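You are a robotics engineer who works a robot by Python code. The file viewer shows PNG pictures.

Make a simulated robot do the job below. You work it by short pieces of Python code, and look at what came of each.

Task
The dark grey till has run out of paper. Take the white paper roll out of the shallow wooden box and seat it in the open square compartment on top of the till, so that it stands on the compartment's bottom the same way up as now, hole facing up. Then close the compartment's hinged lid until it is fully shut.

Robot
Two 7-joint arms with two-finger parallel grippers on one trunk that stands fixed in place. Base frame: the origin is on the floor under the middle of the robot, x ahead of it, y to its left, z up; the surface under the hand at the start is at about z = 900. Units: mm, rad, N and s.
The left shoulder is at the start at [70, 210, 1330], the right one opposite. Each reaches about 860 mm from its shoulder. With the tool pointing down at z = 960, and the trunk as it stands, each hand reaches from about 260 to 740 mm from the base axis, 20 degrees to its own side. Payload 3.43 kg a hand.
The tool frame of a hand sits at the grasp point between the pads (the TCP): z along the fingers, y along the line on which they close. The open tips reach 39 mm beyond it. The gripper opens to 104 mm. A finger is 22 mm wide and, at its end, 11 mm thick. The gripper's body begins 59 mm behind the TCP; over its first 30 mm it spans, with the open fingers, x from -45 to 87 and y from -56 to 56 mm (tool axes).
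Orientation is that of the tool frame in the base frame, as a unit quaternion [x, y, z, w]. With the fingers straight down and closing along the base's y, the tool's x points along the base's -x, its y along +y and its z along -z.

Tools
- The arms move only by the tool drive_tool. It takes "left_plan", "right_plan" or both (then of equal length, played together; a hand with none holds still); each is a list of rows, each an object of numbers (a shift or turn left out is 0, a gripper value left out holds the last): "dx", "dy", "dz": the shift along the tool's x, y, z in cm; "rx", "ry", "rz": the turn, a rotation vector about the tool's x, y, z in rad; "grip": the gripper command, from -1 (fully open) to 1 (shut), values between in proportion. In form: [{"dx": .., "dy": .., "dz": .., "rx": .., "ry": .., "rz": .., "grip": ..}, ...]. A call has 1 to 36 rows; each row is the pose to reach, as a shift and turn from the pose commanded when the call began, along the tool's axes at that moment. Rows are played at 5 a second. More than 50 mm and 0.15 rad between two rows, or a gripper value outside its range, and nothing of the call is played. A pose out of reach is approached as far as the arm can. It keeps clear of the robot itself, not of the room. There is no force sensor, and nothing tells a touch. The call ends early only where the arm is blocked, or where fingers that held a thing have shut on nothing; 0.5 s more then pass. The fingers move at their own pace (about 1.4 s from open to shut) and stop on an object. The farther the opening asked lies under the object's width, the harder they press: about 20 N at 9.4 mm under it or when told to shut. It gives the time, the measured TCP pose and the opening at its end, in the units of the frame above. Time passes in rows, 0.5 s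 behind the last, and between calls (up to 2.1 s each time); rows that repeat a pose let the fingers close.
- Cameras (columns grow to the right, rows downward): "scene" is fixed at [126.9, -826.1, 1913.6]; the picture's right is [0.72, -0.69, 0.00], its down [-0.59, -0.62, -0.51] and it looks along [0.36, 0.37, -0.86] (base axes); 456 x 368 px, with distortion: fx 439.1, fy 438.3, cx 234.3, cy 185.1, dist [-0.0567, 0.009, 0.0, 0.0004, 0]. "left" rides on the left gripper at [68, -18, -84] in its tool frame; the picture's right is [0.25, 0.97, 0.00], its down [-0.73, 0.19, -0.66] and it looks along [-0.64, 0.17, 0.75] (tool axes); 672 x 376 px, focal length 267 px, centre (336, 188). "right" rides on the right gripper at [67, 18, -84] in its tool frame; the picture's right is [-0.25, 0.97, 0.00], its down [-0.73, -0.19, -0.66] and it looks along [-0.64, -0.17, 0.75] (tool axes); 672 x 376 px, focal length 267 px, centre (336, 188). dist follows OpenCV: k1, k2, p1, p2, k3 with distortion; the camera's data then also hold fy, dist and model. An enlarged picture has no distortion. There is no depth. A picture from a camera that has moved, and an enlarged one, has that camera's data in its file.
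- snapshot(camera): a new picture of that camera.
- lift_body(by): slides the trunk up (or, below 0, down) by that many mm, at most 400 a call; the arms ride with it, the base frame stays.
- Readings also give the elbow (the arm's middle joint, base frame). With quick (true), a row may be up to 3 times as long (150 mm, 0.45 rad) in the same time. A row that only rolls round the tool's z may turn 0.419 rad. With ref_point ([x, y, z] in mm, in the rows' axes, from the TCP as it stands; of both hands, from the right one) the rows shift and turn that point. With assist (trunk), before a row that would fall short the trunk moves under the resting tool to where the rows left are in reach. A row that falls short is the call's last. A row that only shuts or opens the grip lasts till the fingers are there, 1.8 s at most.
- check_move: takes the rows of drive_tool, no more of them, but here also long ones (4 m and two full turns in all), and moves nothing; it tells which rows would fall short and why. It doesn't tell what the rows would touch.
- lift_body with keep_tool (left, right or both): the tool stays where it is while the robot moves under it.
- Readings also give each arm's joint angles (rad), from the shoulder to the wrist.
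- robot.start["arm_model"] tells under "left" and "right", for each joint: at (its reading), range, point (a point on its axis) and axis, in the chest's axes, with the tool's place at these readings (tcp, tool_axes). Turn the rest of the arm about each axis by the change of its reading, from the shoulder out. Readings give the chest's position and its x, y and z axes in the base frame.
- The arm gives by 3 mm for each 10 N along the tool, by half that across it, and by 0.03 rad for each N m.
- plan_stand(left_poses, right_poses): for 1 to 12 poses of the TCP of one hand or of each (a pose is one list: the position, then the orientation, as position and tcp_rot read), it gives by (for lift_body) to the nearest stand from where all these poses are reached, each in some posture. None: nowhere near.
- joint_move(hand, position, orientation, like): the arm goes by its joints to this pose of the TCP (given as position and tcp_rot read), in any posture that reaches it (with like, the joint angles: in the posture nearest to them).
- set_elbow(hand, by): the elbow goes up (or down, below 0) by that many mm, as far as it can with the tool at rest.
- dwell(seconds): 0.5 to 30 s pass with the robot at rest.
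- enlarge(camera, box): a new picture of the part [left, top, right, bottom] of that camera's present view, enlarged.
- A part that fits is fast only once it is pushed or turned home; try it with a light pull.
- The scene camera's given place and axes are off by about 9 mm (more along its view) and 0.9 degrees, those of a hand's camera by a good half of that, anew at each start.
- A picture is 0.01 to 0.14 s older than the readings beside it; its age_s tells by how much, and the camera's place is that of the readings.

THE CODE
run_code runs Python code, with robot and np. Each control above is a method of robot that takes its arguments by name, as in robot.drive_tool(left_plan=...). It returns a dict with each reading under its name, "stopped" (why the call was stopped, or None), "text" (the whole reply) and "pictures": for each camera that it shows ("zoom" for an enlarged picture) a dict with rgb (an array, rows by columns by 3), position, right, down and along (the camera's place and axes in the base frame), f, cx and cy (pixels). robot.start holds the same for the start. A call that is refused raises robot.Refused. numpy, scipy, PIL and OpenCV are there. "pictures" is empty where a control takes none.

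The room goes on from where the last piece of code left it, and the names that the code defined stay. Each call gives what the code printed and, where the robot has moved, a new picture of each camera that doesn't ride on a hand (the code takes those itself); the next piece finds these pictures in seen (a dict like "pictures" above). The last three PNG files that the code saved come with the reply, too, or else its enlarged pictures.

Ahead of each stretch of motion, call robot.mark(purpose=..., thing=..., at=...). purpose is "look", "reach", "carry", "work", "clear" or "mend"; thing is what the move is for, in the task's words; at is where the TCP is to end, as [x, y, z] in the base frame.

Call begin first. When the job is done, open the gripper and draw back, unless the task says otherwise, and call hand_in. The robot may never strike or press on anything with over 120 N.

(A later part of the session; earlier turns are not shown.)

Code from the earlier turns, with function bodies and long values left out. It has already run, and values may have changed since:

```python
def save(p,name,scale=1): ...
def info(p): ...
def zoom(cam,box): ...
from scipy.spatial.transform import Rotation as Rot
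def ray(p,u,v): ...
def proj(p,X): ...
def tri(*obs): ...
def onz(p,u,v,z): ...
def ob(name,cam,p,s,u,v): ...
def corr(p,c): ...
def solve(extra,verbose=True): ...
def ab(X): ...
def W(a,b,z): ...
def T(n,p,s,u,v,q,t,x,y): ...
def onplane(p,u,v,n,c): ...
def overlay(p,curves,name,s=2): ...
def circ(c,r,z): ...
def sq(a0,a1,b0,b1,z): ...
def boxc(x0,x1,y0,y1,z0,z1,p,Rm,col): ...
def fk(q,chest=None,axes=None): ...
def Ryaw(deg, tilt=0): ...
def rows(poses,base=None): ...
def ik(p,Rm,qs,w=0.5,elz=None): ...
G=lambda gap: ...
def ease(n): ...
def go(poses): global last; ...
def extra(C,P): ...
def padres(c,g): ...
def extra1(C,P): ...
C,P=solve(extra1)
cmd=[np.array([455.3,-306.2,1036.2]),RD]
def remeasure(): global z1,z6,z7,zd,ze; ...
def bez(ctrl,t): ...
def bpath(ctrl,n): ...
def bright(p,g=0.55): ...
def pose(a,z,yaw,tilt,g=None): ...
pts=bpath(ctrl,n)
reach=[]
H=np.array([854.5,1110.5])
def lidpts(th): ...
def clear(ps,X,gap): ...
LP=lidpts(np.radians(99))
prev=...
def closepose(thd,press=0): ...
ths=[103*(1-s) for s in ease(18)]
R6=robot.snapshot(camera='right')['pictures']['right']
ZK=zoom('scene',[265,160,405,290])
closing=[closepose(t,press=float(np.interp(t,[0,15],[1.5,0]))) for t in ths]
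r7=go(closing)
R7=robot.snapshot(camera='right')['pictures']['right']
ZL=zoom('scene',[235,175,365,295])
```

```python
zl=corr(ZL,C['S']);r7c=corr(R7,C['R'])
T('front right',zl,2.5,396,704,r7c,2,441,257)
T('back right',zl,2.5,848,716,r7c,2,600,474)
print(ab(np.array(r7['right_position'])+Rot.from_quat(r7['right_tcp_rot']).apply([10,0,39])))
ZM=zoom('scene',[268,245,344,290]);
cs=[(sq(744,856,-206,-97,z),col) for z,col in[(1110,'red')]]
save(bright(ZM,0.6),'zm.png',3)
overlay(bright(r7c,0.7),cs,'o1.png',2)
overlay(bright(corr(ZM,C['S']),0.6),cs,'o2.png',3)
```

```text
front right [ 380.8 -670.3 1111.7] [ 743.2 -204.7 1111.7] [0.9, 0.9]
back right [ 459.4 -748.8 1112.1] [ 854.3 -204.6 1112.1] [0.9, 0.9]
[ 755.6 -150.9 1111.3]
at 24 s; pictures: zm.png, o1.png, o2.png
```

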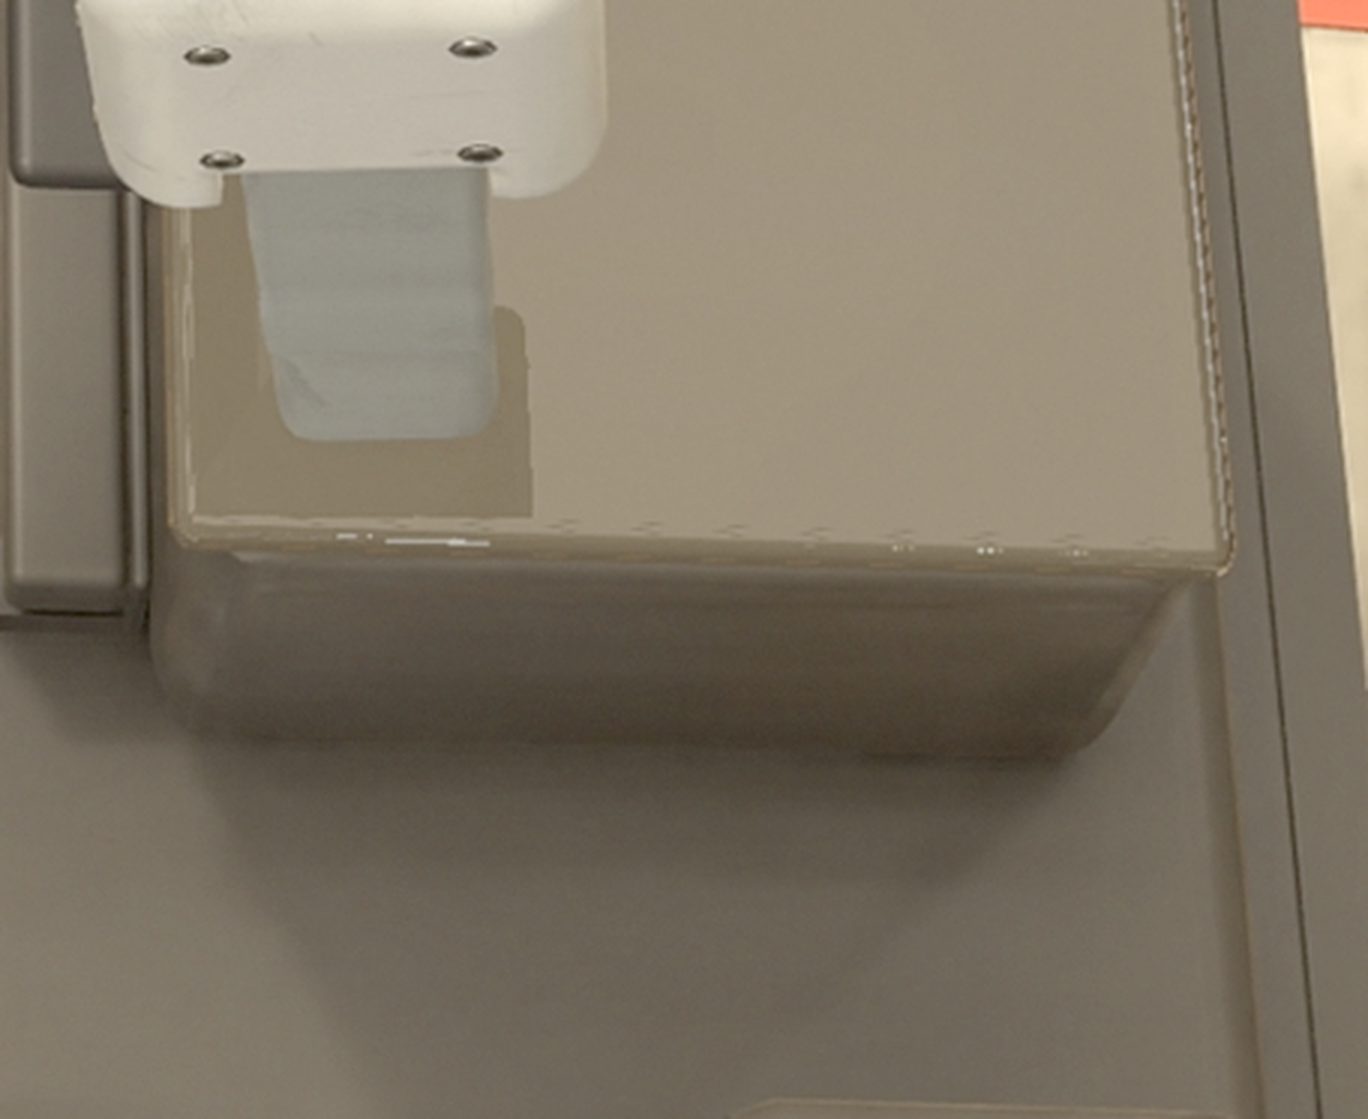

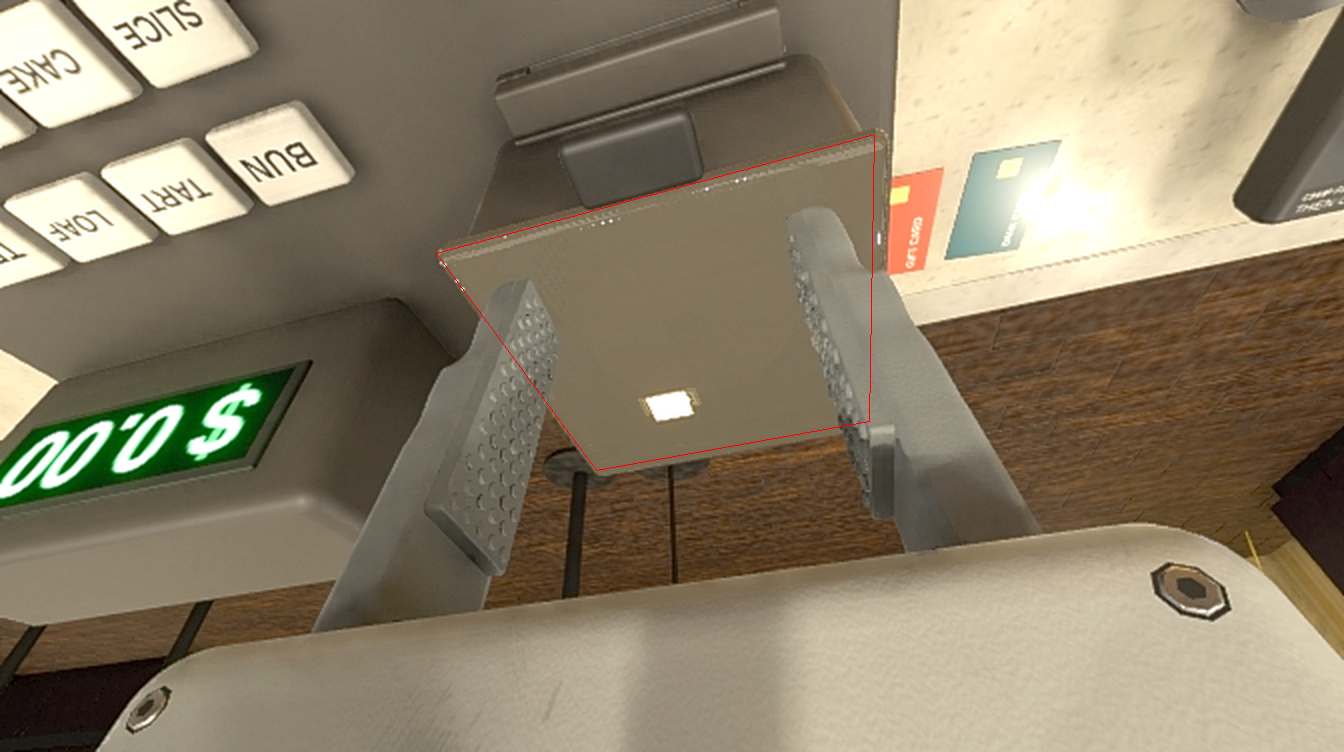

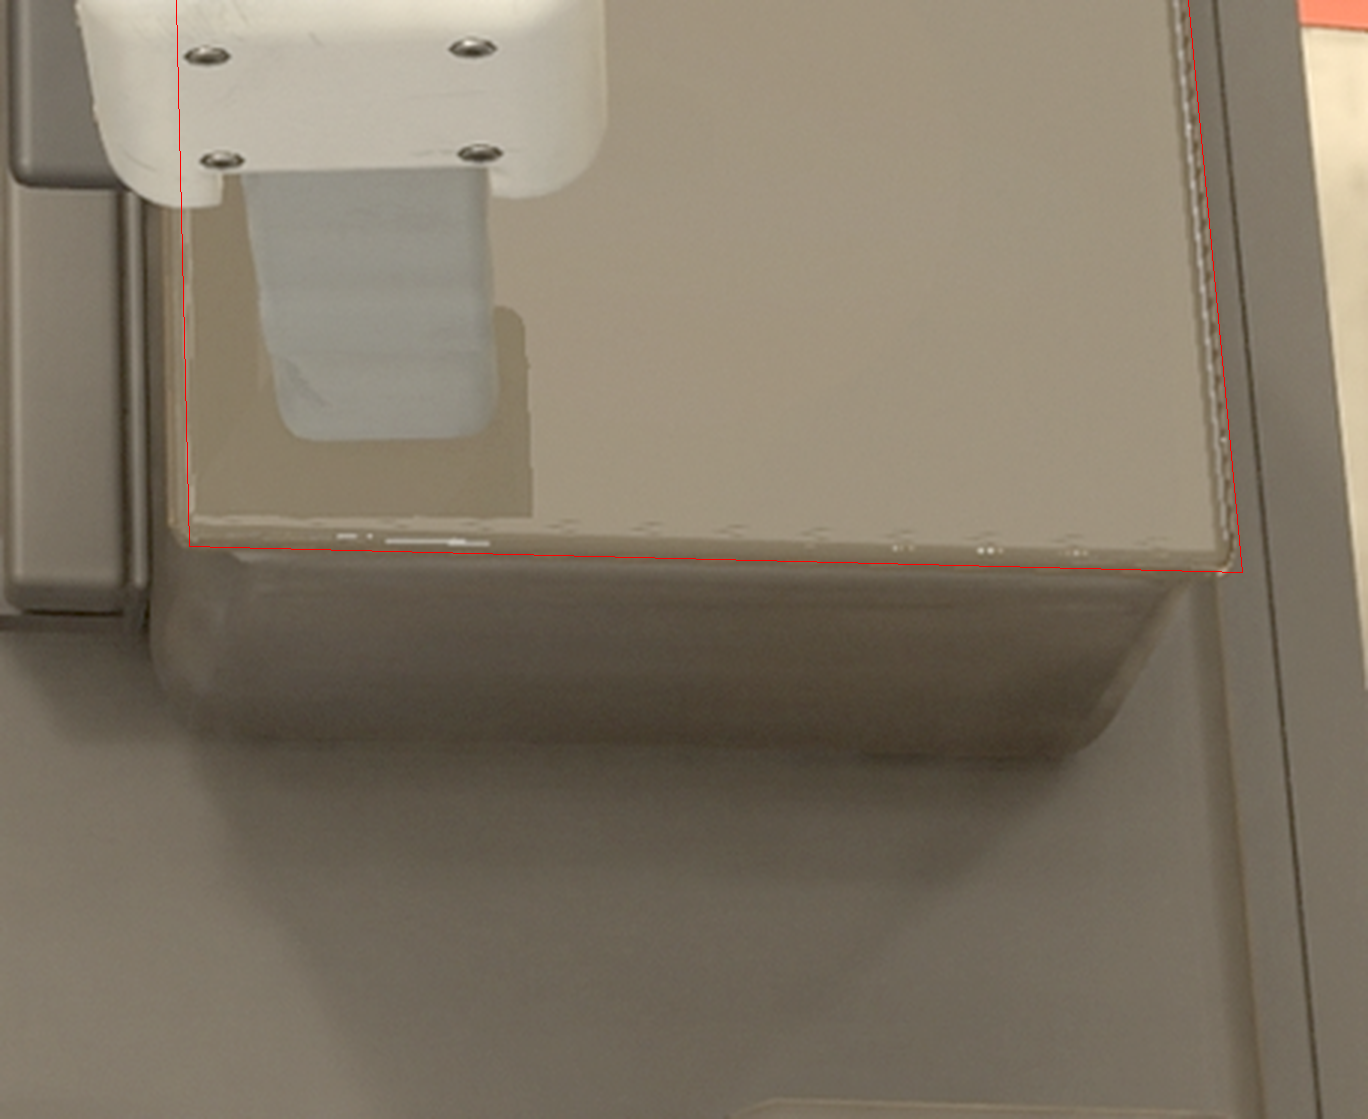

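```python
pa=cmd[0].copy();Rm=cmd[1];pe=W(680,-140,1300)
pts=bpath([pa,pa+[0,0,80],pe],9)
poses=[(p,Rm,G(64) if i<1 else -1.0) for i,p in enumerate(pts)]
t=robot.check_move(right_plan=rows(poses))['text'];print(t)
if 'every row' in t:
    robot.mark(purpose='clear',thing="compartment's hinged lid",at=pe.round(1).tolist())
    r8=go(poses)
    R8=robot.snapshot(camera='right')['pictures']['right'];save(R8,'r8.png',2)
    ZN=zoom('scene',[268,245,344,290]);overlay(bright(corr(ZN,C['S']),0.6),cs,'o2.png',2.5)
    S8=robot.snapshot(camera='scene')['pictures']['scene'];save(S8,'s8.png',2)
```

```text
every row is in reach
time_s: 26.9
left_position: [377.9, -15.0, 1363.2]
left_tcp_rot: [-0.001, 1.0, 0.001, -0.001]
left_finger_gap: 103.8
left_joint angles: [2.813, 0.035, -2.063, 1.667, -0.951, 1.192, -3.005]
left_elbow: [195.3, 195.8, 1612.4]
right_position: [382.2, -580.6, 1300.7]
right_tcp_rot: [0.383, 0.921, -0.027, 0.065]
right_finger_gap: 103.6
right_joint angles: [-0.124, 2.428, -0.086, 1.426, -1.309, 0.775, 2.393]
right_elbow: [132.8, -444.8, 1539.5]
right joints allow a turn about the tool's z of: [0.698, -5.411]
trunk travel left (down, up): [-775.0, 165.0]
chest position: [3.3, -2.6, 1279.6]
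chest axes: [[1.0, 0.0, -0.0026], [0.0, 1.0, 0.0022], [0.0026, -0.0022, 1.0]]
cmd [ 381.8 -579.8 1300. ]
at 27 s; pictures: scene, r8.png, o2.png, s8.png
```

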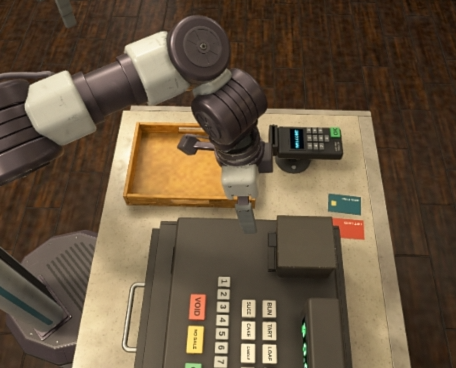

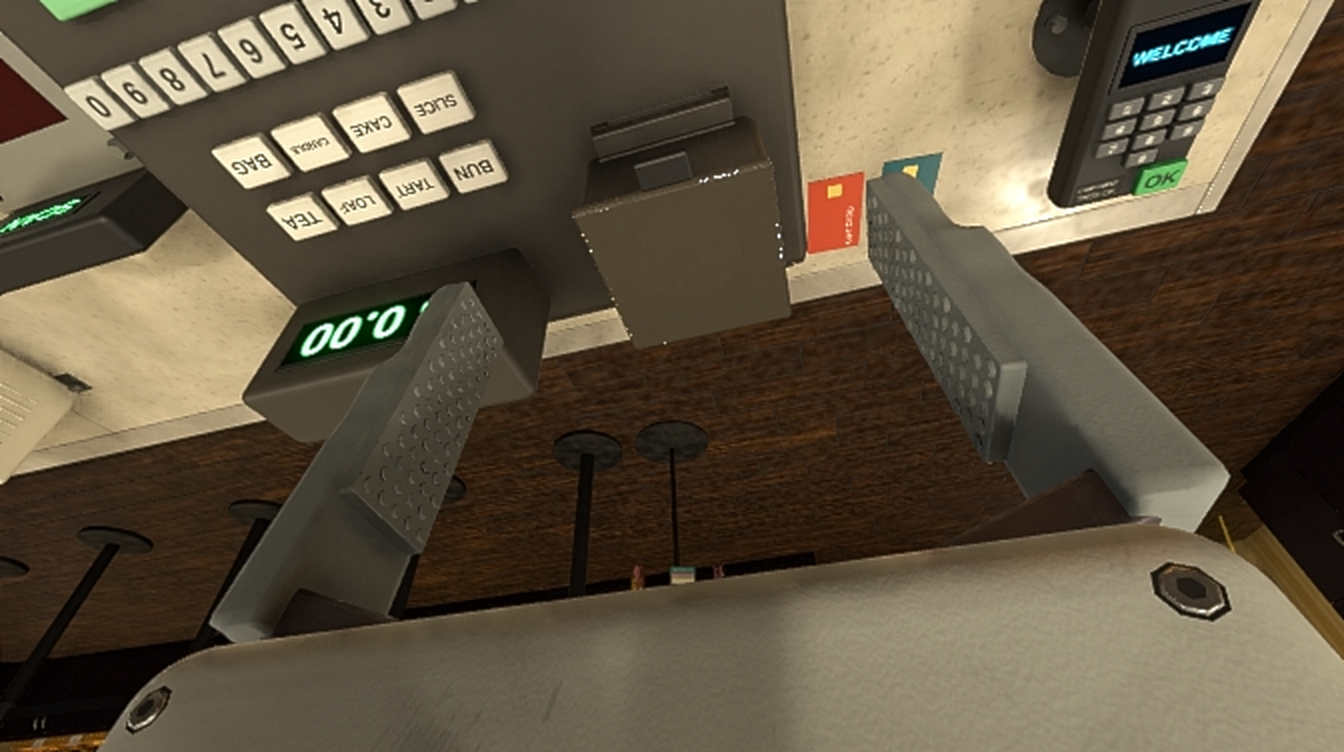

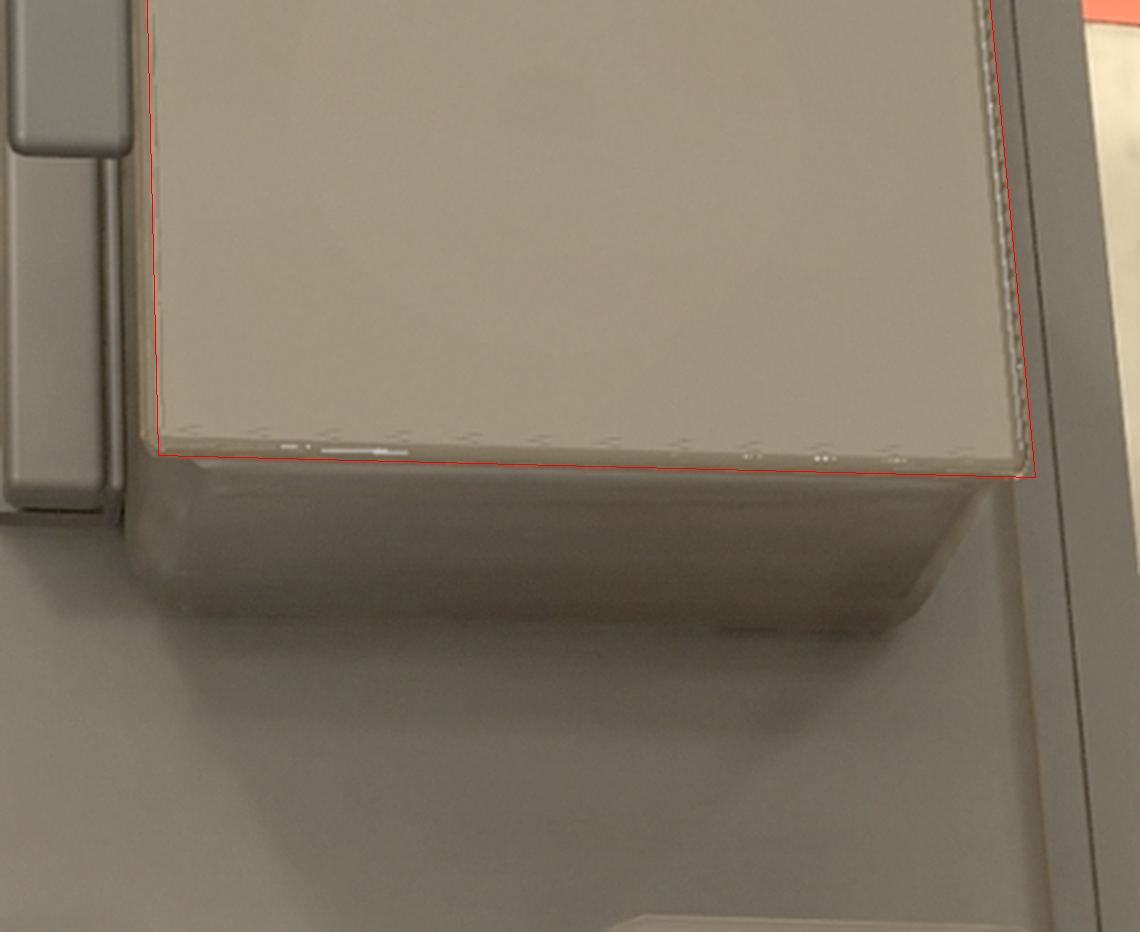

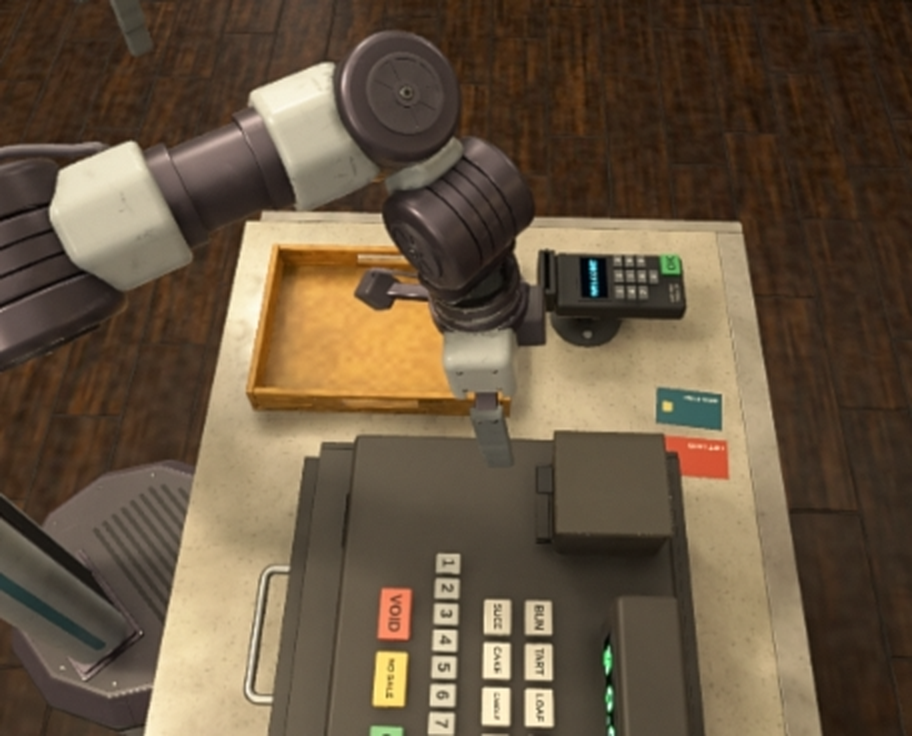

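Request:
hand_in()

```text
Handed in.
```

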